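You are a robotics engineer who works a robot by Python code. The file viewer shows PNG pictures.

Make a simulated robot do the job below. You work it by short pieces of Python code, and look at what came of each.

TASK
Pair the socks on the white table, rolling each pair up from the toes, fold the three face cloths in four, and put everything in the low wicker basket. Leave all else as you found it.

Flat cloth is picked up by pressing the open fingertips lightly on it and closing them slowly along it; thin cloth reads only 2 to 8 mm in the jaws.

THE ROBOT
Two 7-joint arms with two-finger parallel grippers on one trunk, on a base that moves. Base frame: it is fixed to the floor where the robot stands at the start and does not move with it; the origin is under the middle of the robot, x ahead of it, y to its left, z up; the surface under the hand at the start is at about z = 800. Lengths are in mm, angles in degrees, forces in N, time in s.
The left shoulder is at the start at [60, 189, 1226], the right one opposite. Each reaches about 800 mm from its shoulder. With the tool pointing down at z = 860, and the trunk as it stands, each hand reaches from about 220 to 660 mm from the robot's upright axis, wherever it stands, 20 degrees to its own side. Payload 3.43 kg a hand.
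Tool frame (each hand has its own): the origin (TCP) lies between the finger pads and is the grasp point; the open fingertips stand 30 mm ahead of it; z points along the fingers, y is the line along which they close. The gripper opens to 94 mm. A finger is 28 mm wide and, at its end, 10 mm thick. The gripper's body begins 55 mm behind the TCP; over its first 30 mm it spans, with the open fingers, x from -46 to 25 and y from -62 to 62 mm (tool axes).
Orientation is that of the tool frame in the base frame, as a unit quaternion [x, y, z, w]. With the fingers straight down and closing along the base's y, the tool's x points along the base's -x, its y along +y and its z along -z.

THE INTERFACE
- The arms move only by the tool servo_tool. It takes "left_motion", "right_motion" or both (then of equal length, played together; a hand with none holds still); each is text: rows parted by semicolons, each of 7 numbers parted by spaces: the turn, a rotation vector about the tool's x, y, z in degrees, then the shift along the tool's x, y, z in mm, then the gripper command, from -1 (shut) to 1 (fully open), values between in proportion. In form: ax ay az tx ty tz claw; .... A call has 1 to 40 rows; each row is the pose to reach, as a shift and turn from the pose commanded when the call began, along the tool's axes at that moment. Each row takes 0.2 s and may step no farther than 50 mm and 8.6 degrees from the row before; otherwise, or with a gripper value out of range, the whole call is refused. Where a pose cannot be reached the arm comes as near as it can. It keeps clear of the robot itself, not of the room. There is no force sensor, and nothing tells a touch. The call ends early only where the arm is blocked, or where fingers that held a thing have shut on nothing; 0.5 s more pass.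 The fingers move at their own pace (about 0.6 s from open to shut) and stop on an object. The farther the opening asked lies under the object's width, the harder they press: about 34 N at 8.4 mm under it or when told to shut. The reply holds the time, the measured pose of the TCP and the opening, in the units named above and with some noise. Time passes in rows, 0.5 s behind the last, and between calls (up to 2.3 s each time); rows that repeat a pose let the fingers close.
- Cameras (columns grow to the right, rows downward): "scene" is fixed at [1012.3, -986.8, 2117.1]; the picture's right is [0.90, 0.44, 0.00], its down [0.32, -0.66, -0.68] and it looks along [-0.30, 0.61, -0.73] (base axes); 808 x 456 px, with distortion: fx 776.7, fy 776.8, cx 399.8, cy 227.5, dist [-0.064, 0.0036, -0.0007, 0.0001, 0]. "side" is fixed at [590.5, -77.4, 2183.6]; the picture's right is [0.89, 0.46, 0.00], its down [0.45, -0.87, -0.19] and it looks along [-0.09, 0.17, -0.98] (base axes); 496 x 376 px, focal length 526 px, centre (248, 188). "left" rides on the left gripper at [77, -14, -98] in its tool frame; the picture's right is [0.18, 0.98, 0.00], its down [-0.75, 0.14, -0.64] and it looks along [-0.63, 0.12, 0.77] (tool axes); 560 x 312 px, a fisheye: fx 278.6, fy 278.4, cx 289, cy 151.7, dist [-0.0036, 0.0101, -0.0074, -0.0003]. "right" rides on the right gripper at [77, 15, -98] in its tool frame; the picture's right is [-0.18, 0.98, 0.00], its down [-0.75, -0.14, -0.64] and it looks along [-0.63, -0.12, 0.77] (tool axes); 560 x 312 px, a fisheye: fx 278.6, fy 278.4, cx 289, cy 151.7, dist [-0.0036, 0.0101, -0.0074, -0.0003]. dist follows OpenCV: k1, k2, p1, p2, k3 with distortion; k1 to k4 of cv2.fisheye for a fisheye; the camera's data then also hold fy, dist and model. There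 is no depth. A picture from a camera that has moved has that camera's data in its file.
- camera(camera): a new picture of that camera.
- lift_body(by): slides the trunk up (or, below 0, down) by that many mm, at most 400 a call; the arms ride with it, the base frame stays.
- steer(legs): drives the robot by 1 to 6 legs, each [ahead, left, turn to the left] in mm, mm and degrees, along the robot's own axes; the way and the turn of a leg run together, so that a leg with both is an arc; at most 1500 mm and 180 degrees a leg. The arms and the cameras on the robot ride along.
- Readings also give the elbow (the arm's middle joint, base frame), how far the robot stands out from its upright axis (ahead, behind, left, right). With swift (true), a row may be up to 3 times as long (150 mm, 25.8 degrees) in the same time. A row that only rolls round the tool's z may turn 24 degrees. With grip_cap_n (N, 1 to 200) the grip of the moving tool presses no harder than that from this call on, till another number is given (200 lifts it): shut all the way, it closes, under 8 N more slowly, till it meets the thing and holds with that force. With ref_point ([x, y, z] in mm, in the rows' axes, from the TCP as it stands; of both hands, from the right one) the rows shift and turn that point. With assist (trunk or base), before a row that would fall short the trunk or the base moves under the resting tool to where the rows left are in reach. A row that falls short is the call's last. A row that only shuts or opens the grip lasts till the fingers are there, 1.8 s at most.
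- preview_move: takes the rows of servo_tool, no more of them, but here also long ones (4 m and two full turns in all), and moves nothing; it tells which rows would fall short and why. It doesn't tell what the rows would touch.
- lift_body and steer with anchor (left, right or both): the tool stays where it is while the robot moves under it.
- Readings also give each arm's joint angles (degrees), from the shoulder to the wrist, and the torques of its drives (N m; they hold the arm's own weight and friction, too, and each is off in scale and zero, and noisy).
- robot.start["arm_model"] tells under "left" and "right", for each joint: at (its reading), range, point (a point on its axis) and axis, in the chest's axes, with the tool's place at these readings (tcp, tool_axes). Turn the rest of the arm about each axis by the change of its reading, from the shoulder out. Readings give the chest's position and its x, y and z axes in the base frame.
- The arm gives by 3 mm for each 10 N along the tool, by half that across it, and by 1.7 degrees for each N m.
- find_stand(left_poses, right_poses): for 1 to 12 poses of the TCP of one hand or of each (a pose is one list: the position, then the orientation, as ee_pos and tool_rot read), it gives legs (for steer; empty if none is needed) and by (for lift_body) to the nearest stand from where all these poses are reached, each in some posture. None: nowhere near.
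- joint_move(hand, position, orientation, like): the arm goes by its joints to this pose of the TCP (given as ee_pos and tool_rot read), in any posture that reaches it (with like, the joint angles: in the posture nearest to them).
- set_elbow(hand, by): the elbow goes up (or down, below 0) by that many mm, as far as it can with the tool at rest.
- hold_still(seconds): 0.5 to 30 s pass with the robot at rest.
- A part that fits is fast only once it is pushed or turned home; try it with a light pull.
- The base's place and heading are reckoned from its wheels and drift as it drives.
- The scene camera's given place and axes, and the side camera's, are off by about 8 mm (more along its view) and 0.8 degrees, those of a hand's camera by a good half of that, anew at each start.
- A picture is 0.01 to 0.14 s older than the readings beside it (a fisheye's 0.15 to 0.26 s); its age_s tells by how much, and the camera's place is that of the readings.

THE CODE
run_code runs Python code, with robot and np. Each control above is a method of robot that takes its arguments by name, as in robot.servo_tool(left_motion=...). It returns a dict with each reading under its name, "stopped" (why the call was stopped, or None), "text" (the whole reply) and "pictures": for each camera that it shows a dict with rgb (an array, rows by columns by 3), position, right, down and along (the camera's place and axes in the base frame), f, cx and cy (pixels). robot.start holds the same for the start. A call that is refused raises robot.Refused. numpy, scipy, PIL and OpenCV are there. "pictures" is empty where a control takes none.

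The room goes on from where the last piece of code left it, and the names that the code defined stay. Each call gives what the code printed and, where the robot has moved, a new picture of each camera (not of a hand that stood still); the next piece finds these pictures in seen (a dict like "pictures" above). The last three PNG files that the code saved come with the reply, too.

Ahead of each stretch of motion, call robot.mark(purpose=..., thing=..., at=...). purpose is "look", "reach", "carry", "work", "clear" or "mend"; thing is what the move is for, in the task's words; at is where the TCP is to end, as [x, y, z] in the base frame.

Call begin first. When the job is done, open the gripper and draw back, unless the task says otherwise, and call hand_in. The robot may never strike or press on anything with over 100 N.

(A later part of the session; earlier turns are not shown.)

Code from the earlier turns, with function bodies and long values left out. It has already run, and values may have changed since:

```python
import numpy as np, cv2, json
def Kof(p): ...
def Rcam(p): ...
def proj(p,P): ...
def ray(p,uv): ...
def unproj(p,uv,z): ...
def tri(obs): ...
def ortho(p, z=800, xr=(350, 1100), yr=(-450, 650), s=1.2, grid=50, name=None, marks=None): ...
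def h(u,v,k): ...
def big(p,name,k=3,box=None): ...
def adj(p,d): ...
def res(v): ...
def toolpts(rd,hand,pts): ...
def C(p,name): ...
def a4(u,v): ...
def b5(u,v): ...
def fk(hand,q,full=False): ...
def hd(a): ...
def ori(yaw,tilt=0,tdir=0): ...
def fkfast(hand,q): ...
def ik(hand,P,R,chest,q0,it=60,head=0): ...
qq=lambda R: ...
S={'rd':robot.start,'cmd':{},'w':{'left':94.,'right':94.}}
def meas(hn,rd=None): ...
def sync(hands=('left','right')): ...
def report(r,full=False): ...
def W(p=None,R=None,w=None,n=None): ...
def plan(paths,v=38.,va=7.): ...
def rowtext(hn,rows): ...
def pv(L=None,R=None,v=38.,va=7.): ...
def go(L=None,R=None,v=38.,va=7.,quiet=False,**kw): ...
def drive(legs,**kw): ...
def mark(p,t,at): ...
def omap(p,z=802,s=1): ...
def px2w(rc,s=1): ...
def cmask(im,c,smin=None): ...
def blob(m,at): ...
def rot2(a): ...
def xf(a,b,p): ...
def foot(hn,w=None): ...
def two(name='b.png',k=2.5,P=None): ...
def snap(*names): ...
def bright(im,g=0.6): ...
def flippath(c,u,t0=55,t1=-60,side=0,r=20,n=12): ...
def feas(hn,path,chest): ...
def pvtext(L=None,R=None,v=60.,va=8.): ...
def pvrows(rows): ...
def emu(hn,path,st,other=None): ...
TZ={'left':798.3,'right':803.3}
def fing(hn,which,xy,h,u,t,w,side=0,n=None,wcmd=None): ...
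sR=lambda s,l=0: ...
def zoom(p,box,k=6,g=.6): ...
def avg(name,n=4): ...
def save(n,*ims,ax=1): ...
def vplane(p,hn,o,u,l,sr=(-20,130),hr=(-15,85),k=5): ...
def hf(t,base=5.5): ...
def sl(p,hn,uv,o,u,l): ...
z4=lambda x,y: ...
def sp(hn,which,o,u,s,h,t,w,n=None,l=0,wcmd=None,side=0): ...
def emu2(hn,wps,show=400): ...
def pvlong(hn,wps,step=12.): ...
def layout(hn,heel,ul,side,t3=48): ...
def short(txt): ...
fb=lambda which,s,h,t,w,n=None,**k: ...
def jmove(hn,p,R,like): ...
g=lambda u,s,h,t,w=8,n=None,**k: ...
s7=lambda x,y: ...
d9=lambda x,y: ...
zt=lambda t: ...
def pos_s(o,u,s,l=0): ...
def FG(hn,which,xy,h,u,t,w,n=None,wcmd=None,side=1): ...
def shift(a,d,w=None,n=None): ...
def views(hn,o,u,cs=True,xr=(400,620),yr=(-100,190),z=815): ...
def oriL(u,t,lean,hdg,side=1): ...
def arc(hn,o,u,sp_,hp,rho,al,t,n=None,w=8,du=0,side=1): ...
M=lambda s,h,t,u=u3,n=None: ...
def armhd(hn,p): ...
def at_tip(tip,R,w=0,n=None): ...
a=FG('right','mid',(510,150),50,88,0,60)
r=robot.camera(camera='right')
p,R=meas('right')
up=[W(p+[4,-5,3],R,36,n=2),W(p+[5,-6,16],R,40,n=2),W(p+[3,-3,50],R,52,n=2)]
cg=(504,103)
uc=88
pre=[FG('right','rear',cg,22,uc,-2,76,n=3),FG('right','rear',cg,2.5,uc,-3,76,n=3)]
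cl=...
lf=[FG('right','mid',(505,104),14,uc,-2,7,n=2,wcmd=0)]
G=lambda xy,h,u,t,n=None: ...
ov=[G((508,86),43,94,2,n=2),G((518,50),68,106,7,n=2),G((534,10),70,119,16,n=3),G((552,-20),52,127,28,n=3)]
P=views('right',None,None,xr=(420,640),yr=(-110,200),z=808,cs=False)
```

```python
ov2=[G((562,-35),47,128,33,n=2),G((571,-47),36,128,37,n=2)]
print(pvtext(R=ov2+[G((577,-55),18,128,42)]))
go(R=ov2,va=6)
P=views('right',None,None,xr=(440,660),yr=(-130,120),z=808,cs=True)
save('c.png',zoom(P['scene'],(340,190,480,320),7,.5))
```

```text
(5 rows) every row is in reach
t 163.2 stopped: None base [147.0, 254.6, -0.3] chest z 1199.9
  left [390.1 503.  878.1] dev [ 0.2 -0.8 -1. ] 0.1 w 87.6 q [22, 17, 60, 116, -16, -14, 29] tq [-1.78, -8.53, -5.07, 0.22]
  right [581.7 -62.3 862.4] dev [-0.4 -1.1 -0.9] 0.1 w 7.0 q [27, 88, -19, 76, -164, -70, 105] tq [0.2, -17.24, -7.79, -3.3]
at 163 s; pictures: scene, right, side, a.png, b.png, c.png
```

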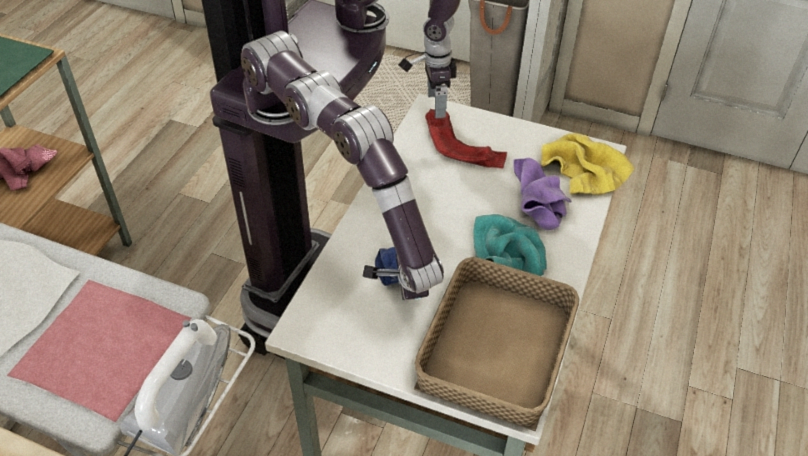

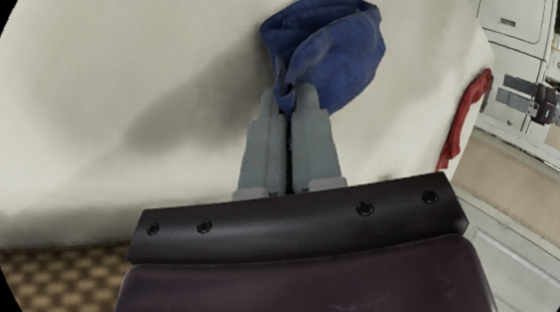

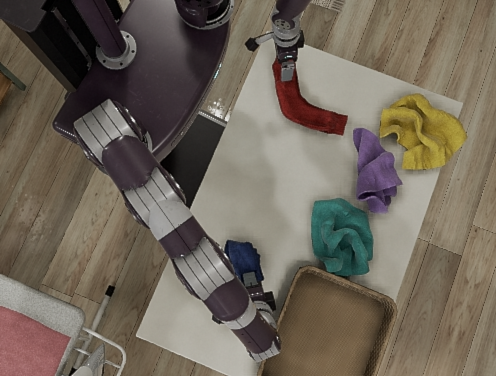

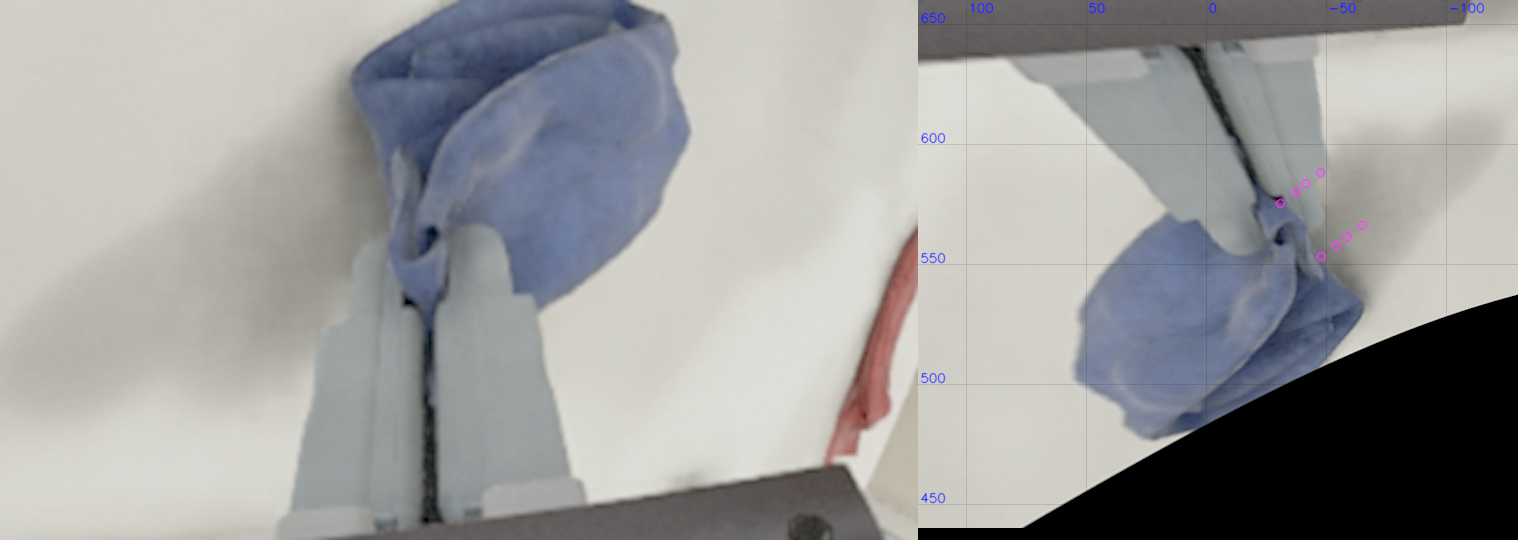

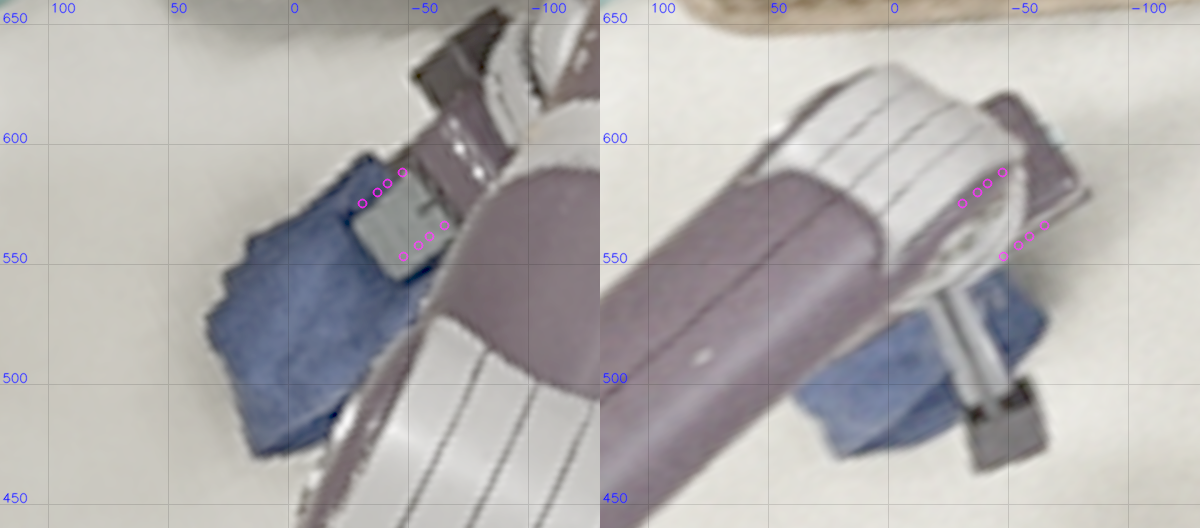

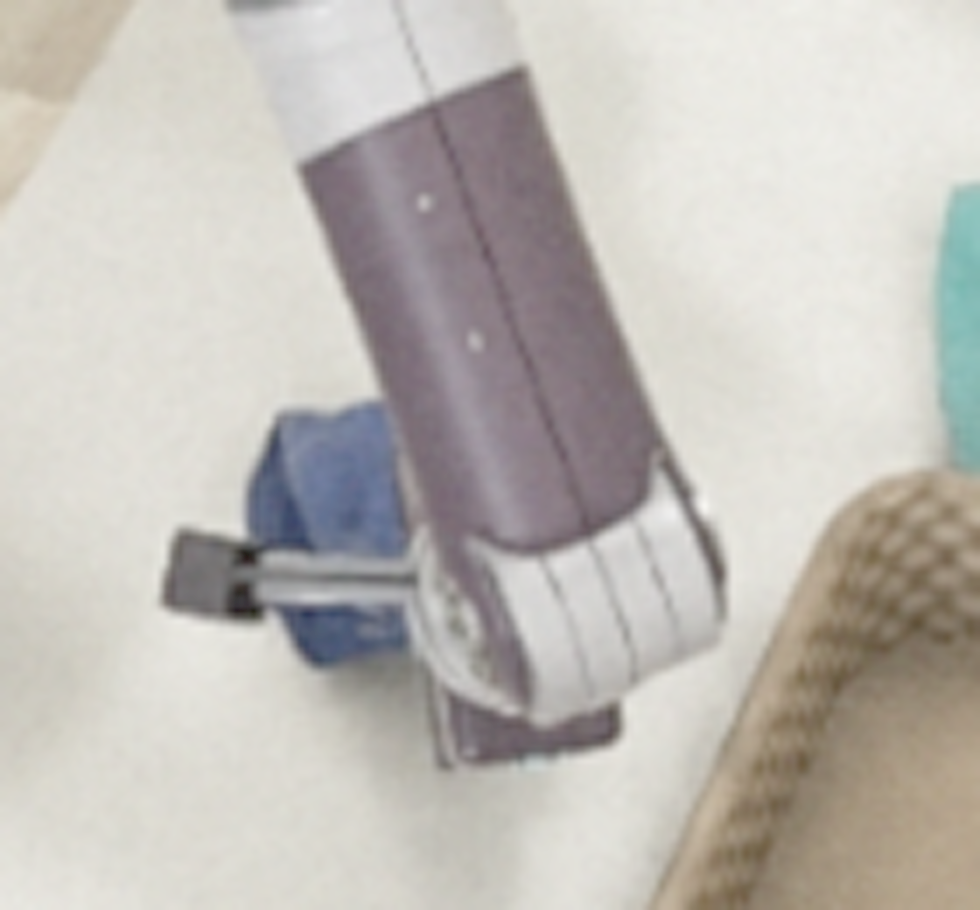

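```python
e1=G((564,-56),20,128,37,n=3)
rt=e1['p']+e1['R'].apply([0,-3.5,30])   # rear fingertip (side=1)
print(e1['p'],rt, FG('right','rear',rt[:2],rt[2]-TZ['right'],128,37,7)['p'])
hh=rt[2]-TZ['right']
rel=[FG('right','rear',rt[:2],hh-2,128,37,40,n=3),
     FG('right','rear',rt[:2]-hd(128)[:2]*26,hh+14,128,30,44,n=3),
     FG('right','rear',rt[:2]-hd(128)[:2]*34,hh+55,128,14,60,n=3)]
print(pvtext(R=[e1]+rel))
go(R=[e1],quiet=True)
mark('clear','blue socks',rel[-1]['p'])
go(R=rel,va=6)
P=views('right',None,None,xr=(440,660),yr=(-130,120),z=815,cs=True)
save('c.png',zoom(P['scene'],(340,190,480,320),7,.5))
```

```text
[575.11542975 -70.2271013  847.2590653 ] [565.72091191 -58.2026668  821.19364742] [575.11542975 -70.2271013  847.2590653 ]
(12 rows) right hand would fall short: row 1, 8, 9, 10, 11, 12 (row 1: joint 5 at its end (1 is at the shoulder); short by 4.0 mm and 0.0 degrees; another posture of the arm reaches the last pose; with assist the robot looks for a place from which the rows are in reach)
t 164.9 stopped: None base [147.0, 254.6, -0.3] chest z 1199.9
  left [389.9 503.1 878. ] dev [ 0.  -0.7 -1.1] 0.1 w 87.6 q [22, 17, 60, 116, -16, -14, 29] tq [-1.25, -8.47, -5.07, 0.08]
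  right [574.4 -69.4 846.3] dev [  1.2  -1.6 -66.3] 23.4 w 12.8 q [28, 90, -18, 74, -164, -69, 103] tq [0.52, -16.21, -7.81, -2.99]
at 165 s; pictures: scene, right, side, a.png, b.png, c.png
```

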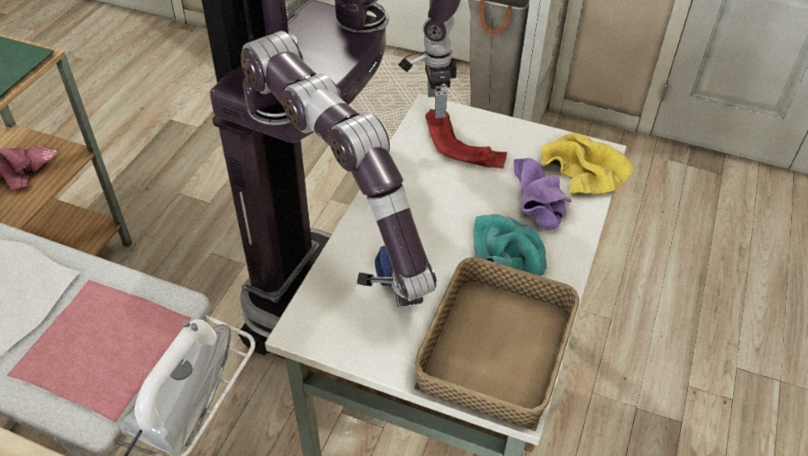

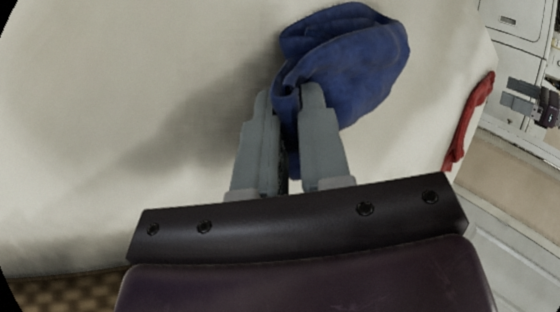

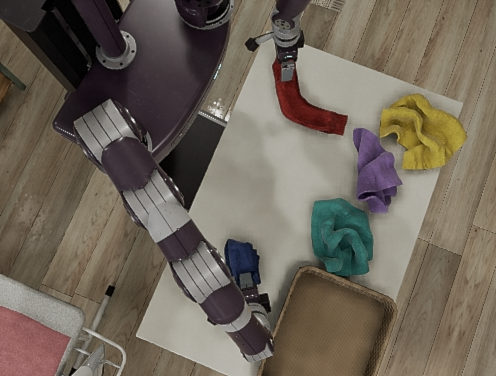

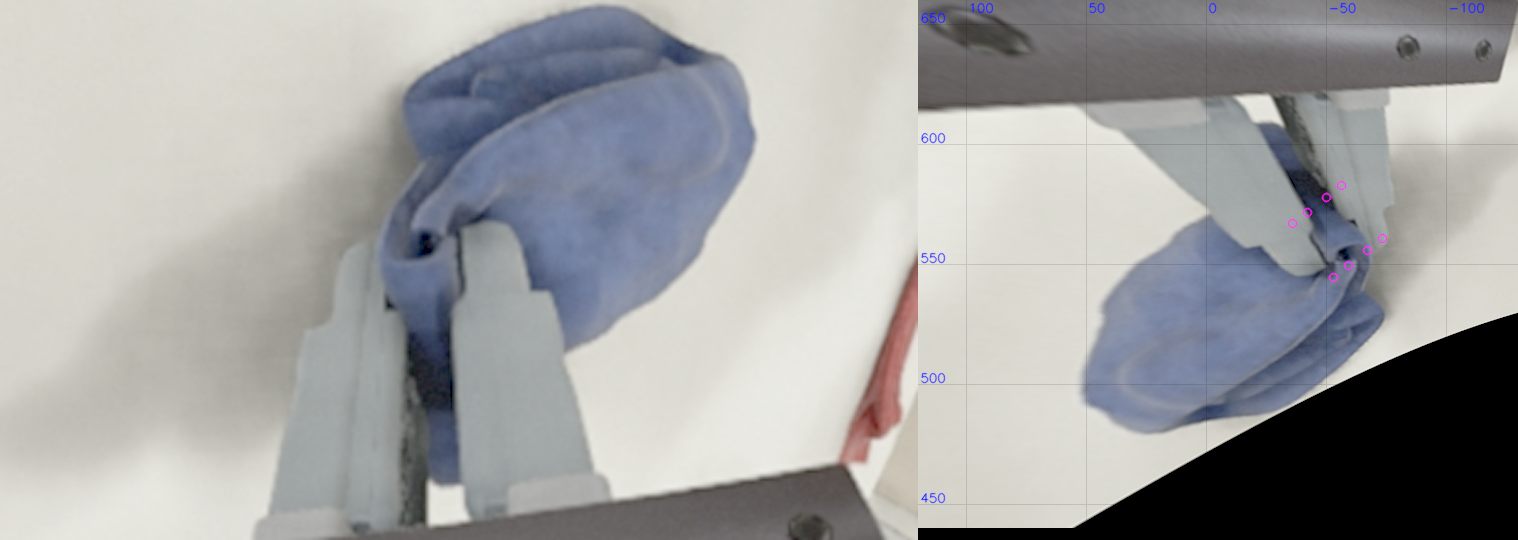

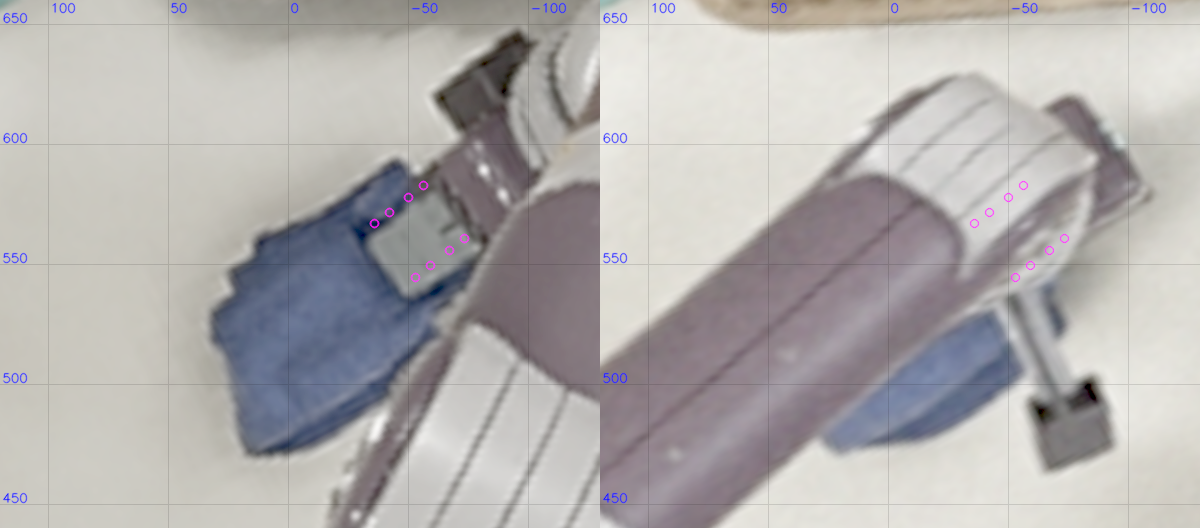

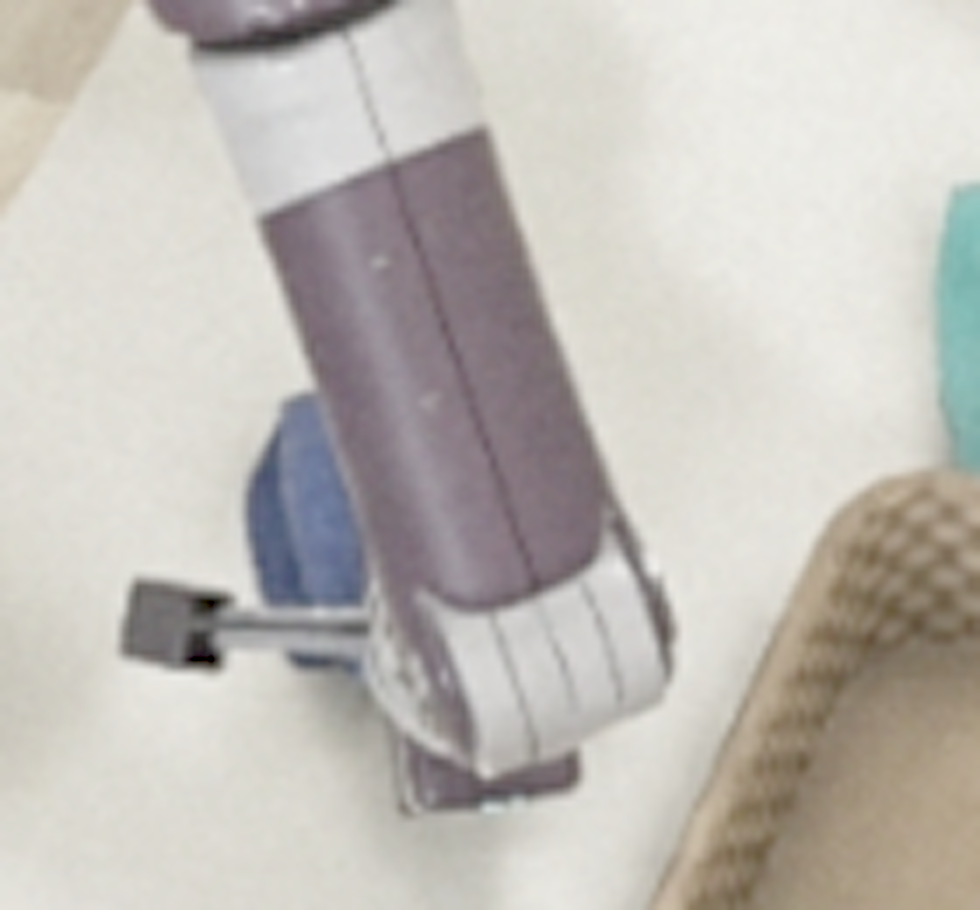

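```python
def go(L=None,R=None,v=38.,va=7.,quiet=False,pv=True,**kw):
    paths={k:x for k,x in(('left',L),('right',R)) if x}; rows=plan(paths,v,va); n=len(next(iter(rows.values())))
    for a in range(0,n,40):
        txt={hn+'_motion':rowtext(hn,rows[hn][a:a+40]) for hn in rows}
        if pv and 'assist' not in kw:
            t=robot.preview_move(**txt)['text']
            if 'short' in t: raise RuntimeError('not moved (from row %d): '%a+t)
        r=robot.servo_tool(**txt,**kw); S['rd']=r
        for hn in rows:
            p,R_,w=rows[hn][a:a+40][-1]; S['cmd'][hn]=(p,R_); S['w'][hn]=w
        far=any(np.linalg.norm(meas(hn,r)[0]-S['cmd'][hn][0])>9 for hn in rows)
        if r['stopped'] or far or 'short' in r['text']:
            report(r,True); sync(list(rows)); raise RuntimeError('stopped: '+str(r['stopped']))
    if not quiet: report(r)
    return r
print(S['rd']['text'][-500:])
sync(['right']); S['w']['right']=13.
for u1,u2 in ((124,112),(120,105),(116,98)):
    rel=[FG('right','rear',rt[:2],hh-2,u1,37,40,n=3),
     FG('right','rear',rt[:2]-hd(128)[:2]*26,hh+14,(u1+u2)/2,32,44,n=3),
     FG('right','rear',rt[:2]-hd(128)[:2]*34,hh+55,u2,22,60,n=3)]
    print(u1,u2,pvtext(R=rel))
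```

```text
right_elbow: [489.1, -84.0, 1215.9]
right hand out of reach, approached as far as the arm can: row 1 (row 1: joint 5 at its end (1 is at the shoulder); short by 7.0 mm and 1.0 degrees)
right joints allow a turn about the tool's z of: [60.0, -270.0]
trunk travel left (down, up): [-772.0, 218.0]
robot x, y, heading: [147.0, 254.6, -0.3]
stands out: [560.0, 260.0, 330.0, 480.0]
chest position: [150.0, 257.2, 1199.9]
chest axes: [[1.0, -0.004, -0.0017], [0.004, 1.0, 0.0005], [0.0017, -0.0005, 1.0]]
124 112 (9 rows) every row is in reach
120 105 (9 rows) every row is in reach
116 98 (9 rows) every row is in reach
at 165 s; pictures: scene, side
```

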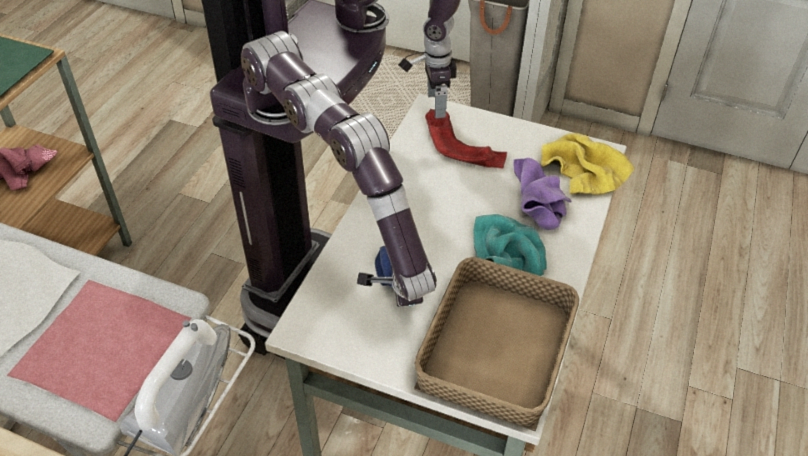

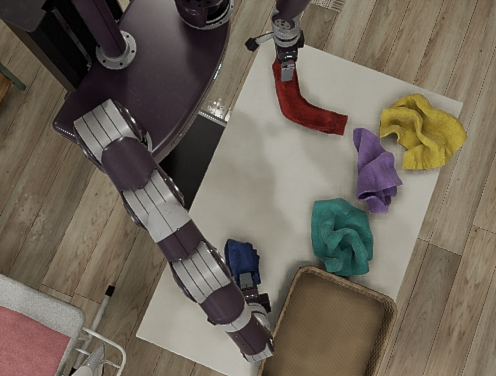

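```python
u1,u2=122,108
rel=[FG('right','rear',rt[:2],hh-2,u1,37,40,n=3),
     FG('right','rear',rt[:2]-hd(128)[:2]*26,hh+14,(u1+u2)/2,32,44,n=3),
     FG('right','rear',rt[:2]-hd(128)[:2]*34,hh+55,u2,22,60,n=3)]
mark('clear','blue socks',rel[-1]['p'])
go(R=rel,va=6)
P=views('right',None,None,xr=(440,660),yr=(-130,120),z=815,cs=True)
save('c.png',zoom(P['scene'],(340,190,480,320),7,.5))
```

```text
t 167.3 stopped: None base [147.0, 254.7, -0.3] chest z 1199.9
  left [390.2 503.1 878. ] dev [ 0.3 -0.7 -1.1] 0.0 w 87.6 q [22, 17, 60, 116, -16, -14, 29] tq [-1.23, -8.23, -4.91, 0.36]
  right [581.1 -68.8 915.1] dev [-0.4  0.4 -0.1] 0.3 w 60.0 q [28, 68, -16, 102, -158, -45, 116] tq [0.91, -15.6, -6.95, -2.86]
at 167 s; pictures: scene, right, side, a.png, b.png, c.png
```

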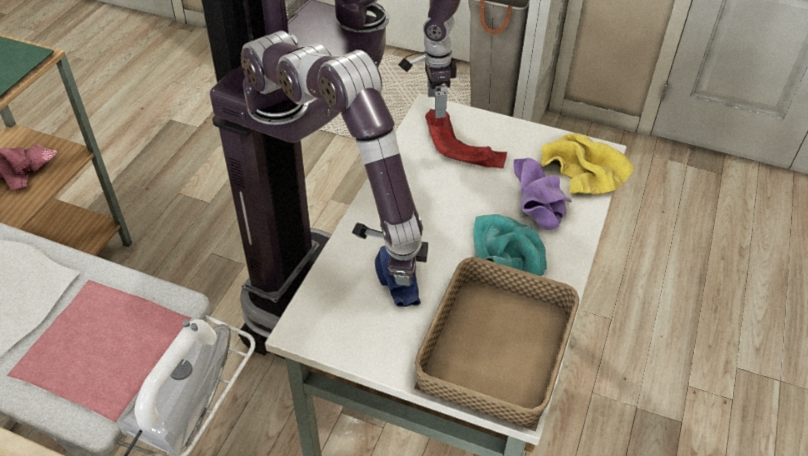

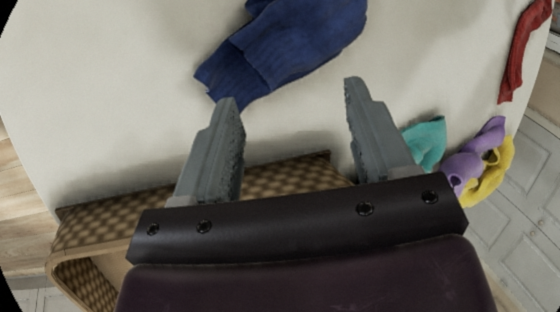

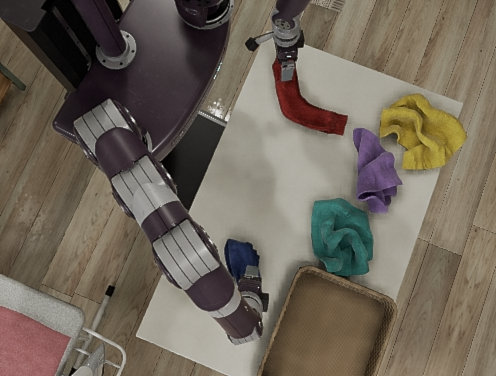

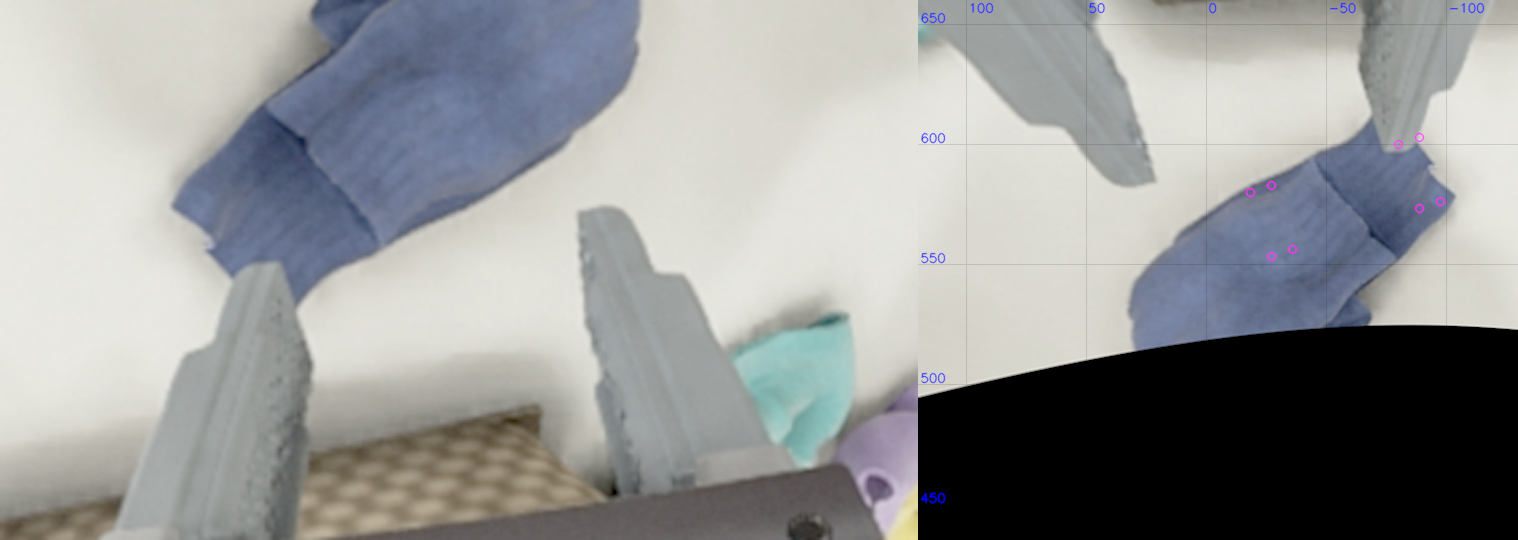

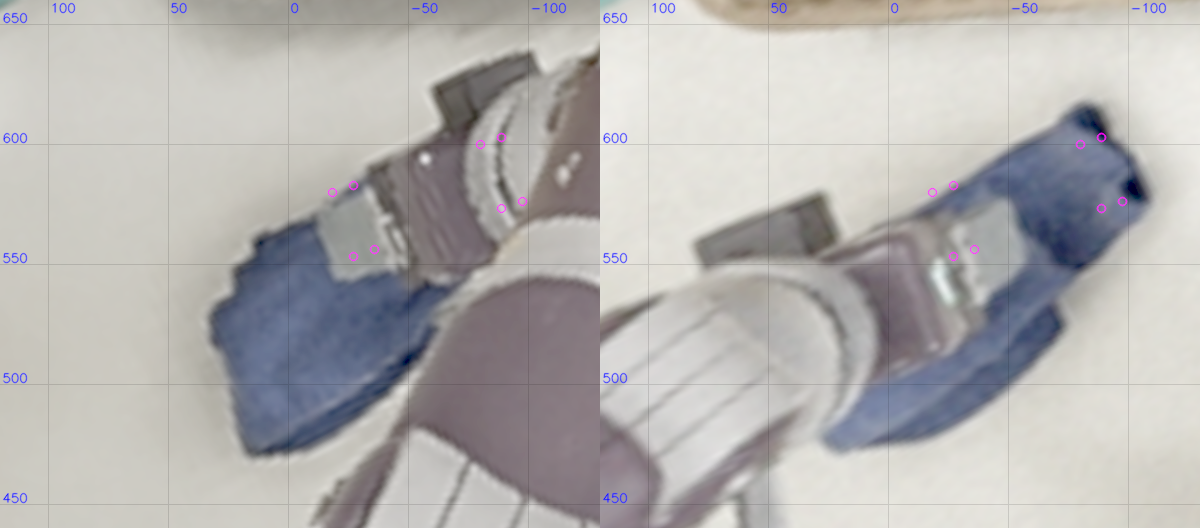

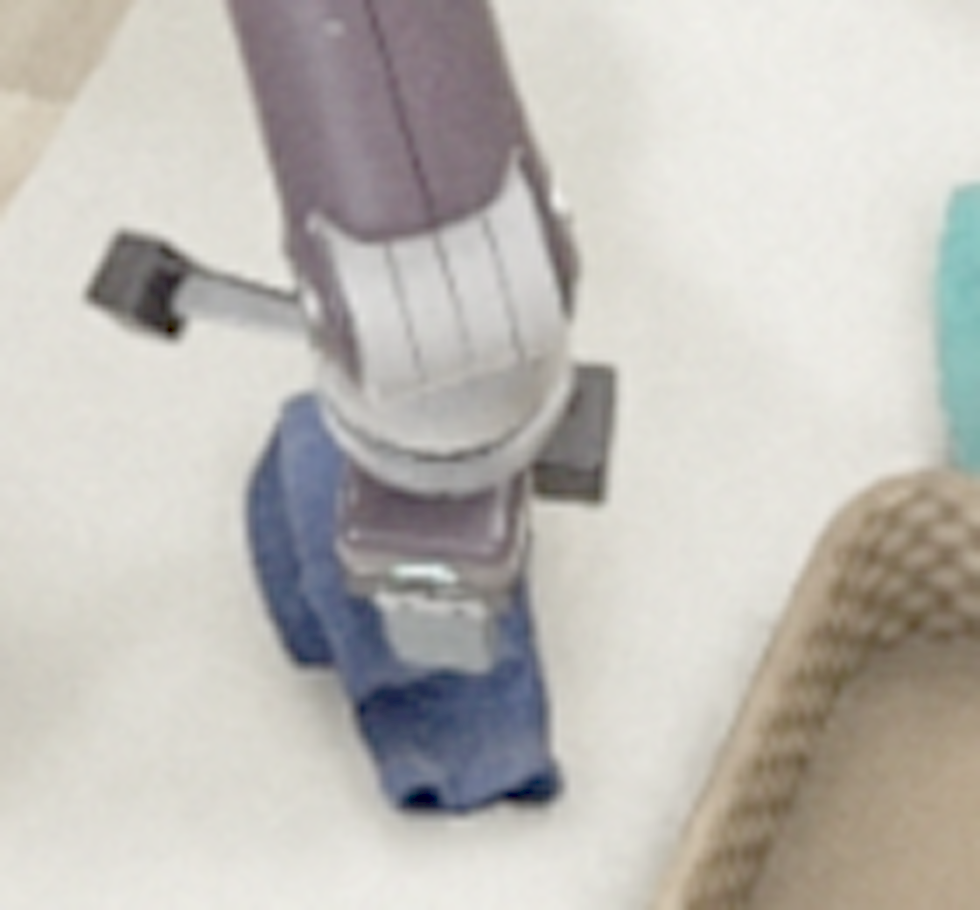

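```python
P=views('left',None,None,xr=(330,640),yr=(350,600),z=803,cs=True)
ch=np.array(S['rd']['chest position']); q0=np.array(S['rd']['left_joint angles'])
for xy,h,u,t in [((400,505),2,-53,0),((450,330),330,-53,0),((480,230),300,-53,0),((540,265),140,-20,0),((570,300),20,87,10),((570,310),10,87,30)]:
    a=fing('left','mid',xy,h,u,t,8); q0,e=ik('left',a['p'],a['R'],ch,q0); print(xy,h,u,q0.round(),round(e,1))
```

```text
(400, 505) 2 -53 [ 17.  24.  67. 101.  -0. -12.  20.] 0.1
(450, 330) 330 -53 [-25. -11.  22. 117.   0.  51.  62.] 0.2
(480, 230) 300 -53 [-38.   5.  23. 103.   0.  49.  75.] 0.0
(540, 265) 140 -20 [-29.  26.  33.  94.   0.  27.  98.] 0.1
(570, 300) 20 87 [-27.  73. -15. 108. 153. -20.  50.] 0.1
(570, 310) 10 87 [-35.  82. -17.  96. 142. -43.  66.] 0.0
at 167 s; pictures: a.png, b.png
```

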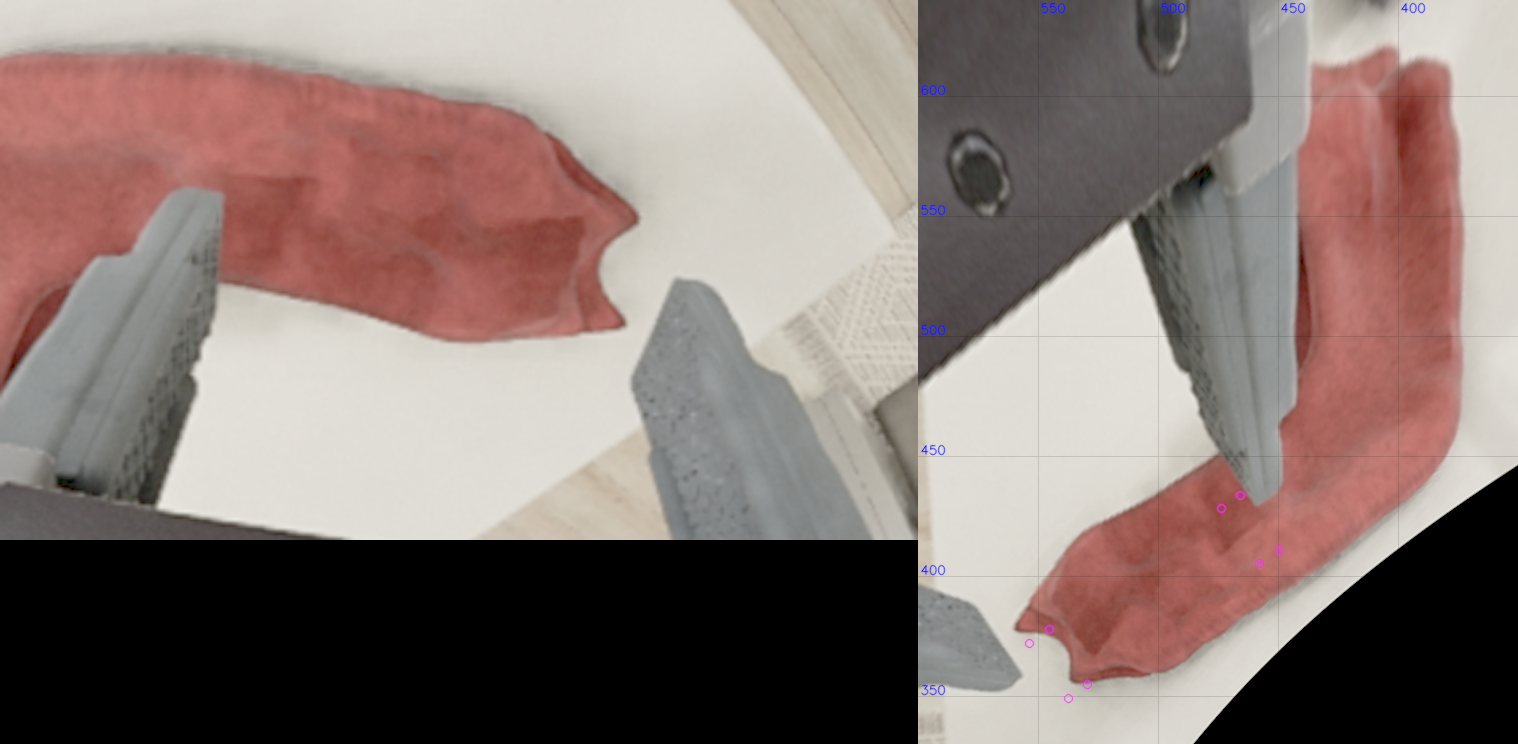

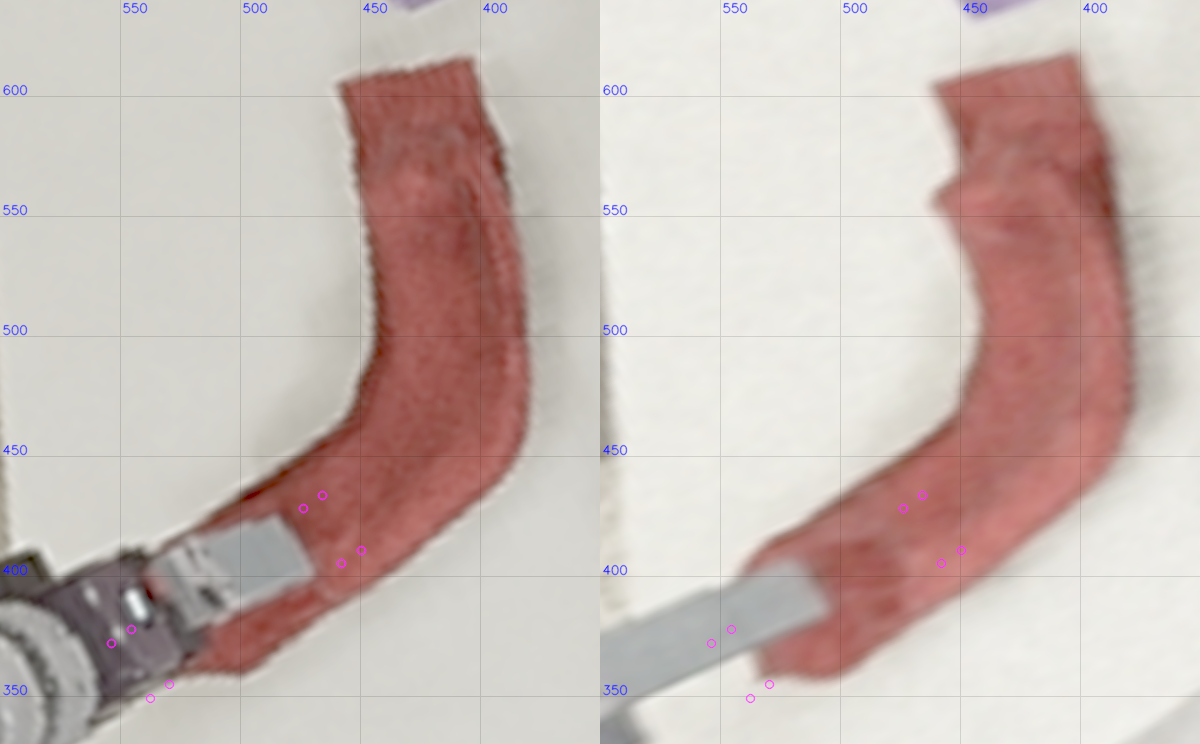

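```python
fr=(410,477); ur=-56
FL=lambda which,xy,h,u,t,w,n=None,wcmd=None: fing('left',which,xy,h,u,t,w,side=0,n=n,wcmd=wcmd)
pre=[FL('front',fr,20,ur,3,90,n=2),FL('front',fr,5.5,ur,3,90,n=3)]
cl=[FL('front',fr,4.2,ur,3,66,n=3),FL('front',fr,3,ur,3,38,n=3),FL('front',fr,1.8,ur,3,13,n=3),FL('front',fr,2,ur,3,8,n=2,wcmd=0)]
lf=[FL('mid',(411,475),24,ur,2,8,n=2,wcmd=0)]
mark('reach','toes of the red socks',pre[-1]['p'])
go(L=pre+cl+lf)
P=views('left',None,None,xr=(330,640),yr=(350,600),z=803,cs=False)
save('c.png',zoom(P['scene'],(400,60,540,190),7,.5))
```

```text
t 171.3 stopped: None base [147.0, 254.6, -0.3] chest z 1199.8
  left [410.3 474.7 850.9] dev [-0.1 -1.2 -1.4] 0.2 w 8.7 q [10, 23, 62, 108, -9, -13, 32] tq [-1.2, -9.76, -5.15, 0.64]
  right [580.9 -68.4 915.5] dev [-0.6  0.8  0.3] 0.3 w 60.0 q [28, 68, -16, 102, -158, -45, 116] tq [0.28, -14.36, -7.54, -3.15]
at 171 s; pictures: scene, left, side, a.png, c.png
```

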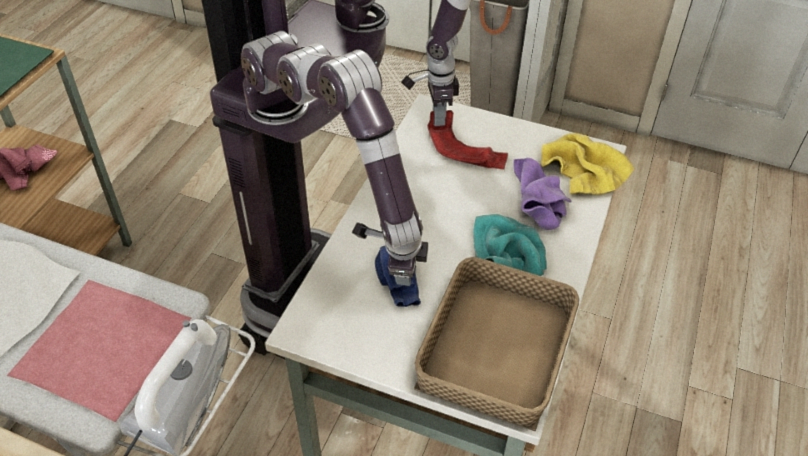

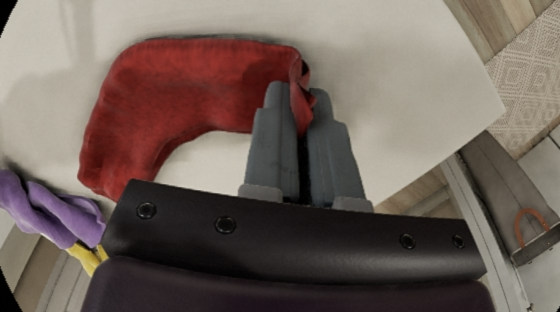

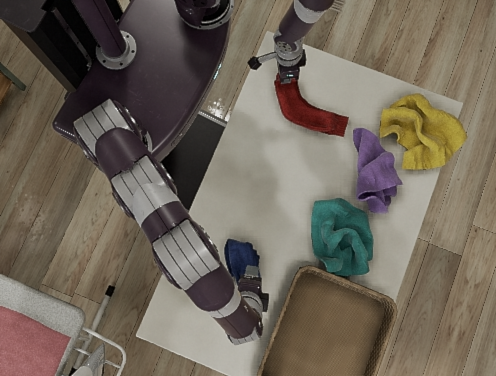

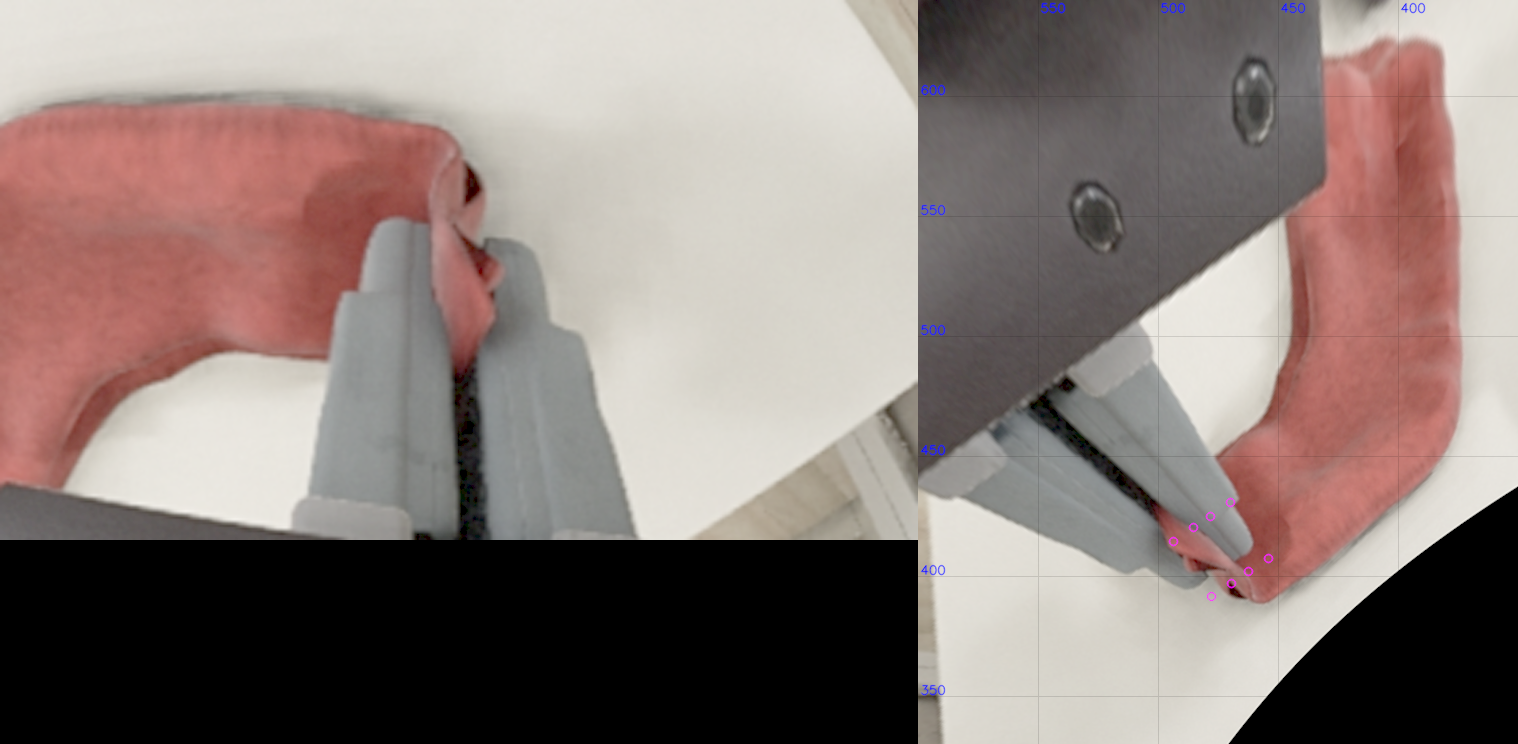

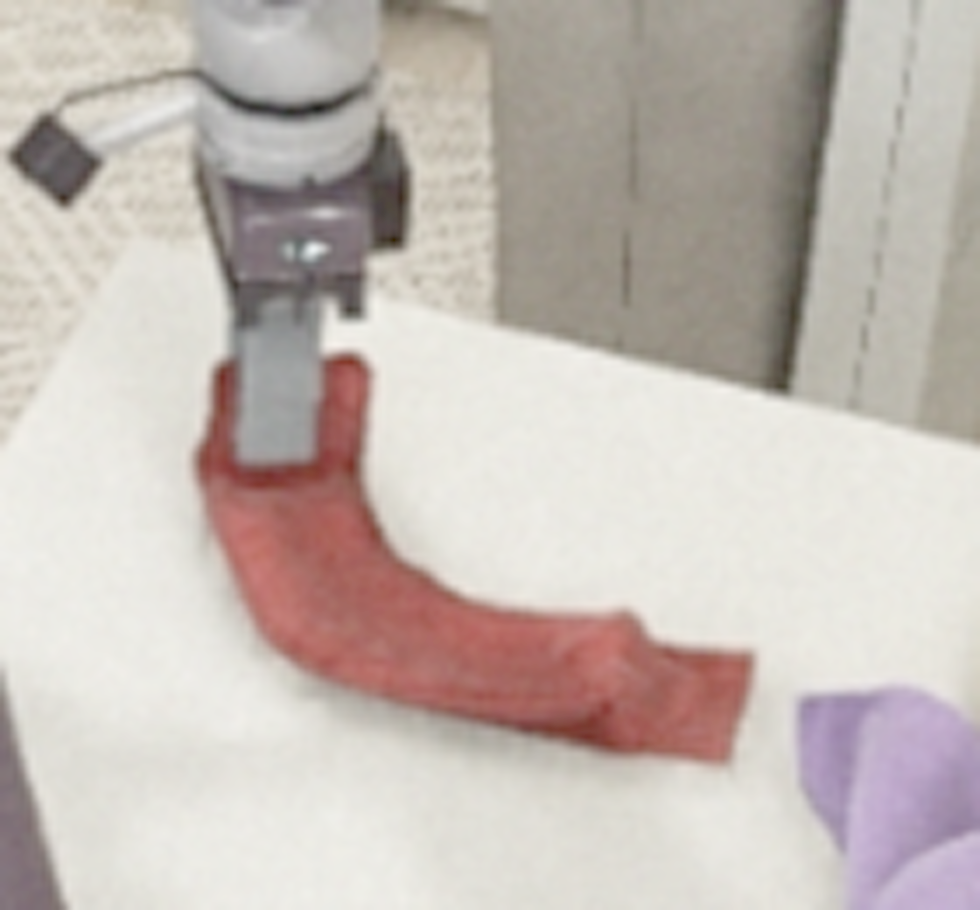

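```python
H=lambda xy,h,u,t,n=None: FL('mid',xy,h,u,t,8,n,wcmd=0)
up=[H((428,462),85,-66,0,n=3),H((442,448),160,-95,0,n=5),H((440,440),215,-125,0,n=5),H((432,440),238,-145,0,n=4)]
lay=[H((450,405),185,-140,0),H((490,335),100,-95,0),H((535,315),55,-35,10),H((572,313),16,-5,50)]
print(pvtext(L=up)); print(pvlong('left',up+lay))
mark('work','red socks',up[-1]['p'])
go(L=up)
P=snap('scene','side','left','right')
save('a.png',zoom(P['scene'],(390,30,530,190),6,.5),zoom(P['side'],(240,10,380,170),6,.5))
save('b.png',zoom(P['left'],(130,0,470,200),2.7,.45),zoom(P['right'],(420,0,560,200),3,.45))
```

```text
(17 rows) every row is in reach
[1, 4, 7, 9, 10, 14, 20, 25] left hand would fall short: row 22, 23, 24, 25 (row 22: joint 3 at its end (1 is at the shoulder); short by 9.0 mm and 8.0 degrees; another posture of the arm reaches the last pose; with assist the robot looks for a place from which the rows are in reach)
t 175.2 stopped: None base [147.0, 254.6, -0.3] chest z 1200.4
  left [ 431.9  439.4 1065.6] dev [-0.1 -0.6 -0.7] 0.2 w 8.4 q [-1, 4, 9, 143, 0, 23, -54] tq [-1.2, -5.97, -4.99, -3.22]
  right [580.9 -68.4 915.3] dev [-0.6  0.8  0.1] 0.3 w 60.0 q [28, 68, -16, 101, -158, -45, 116] tq [0.27, -14.92, -7.3, -3.15]
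at 176 s; pictures: scene, left, side, a.png, b.png
```

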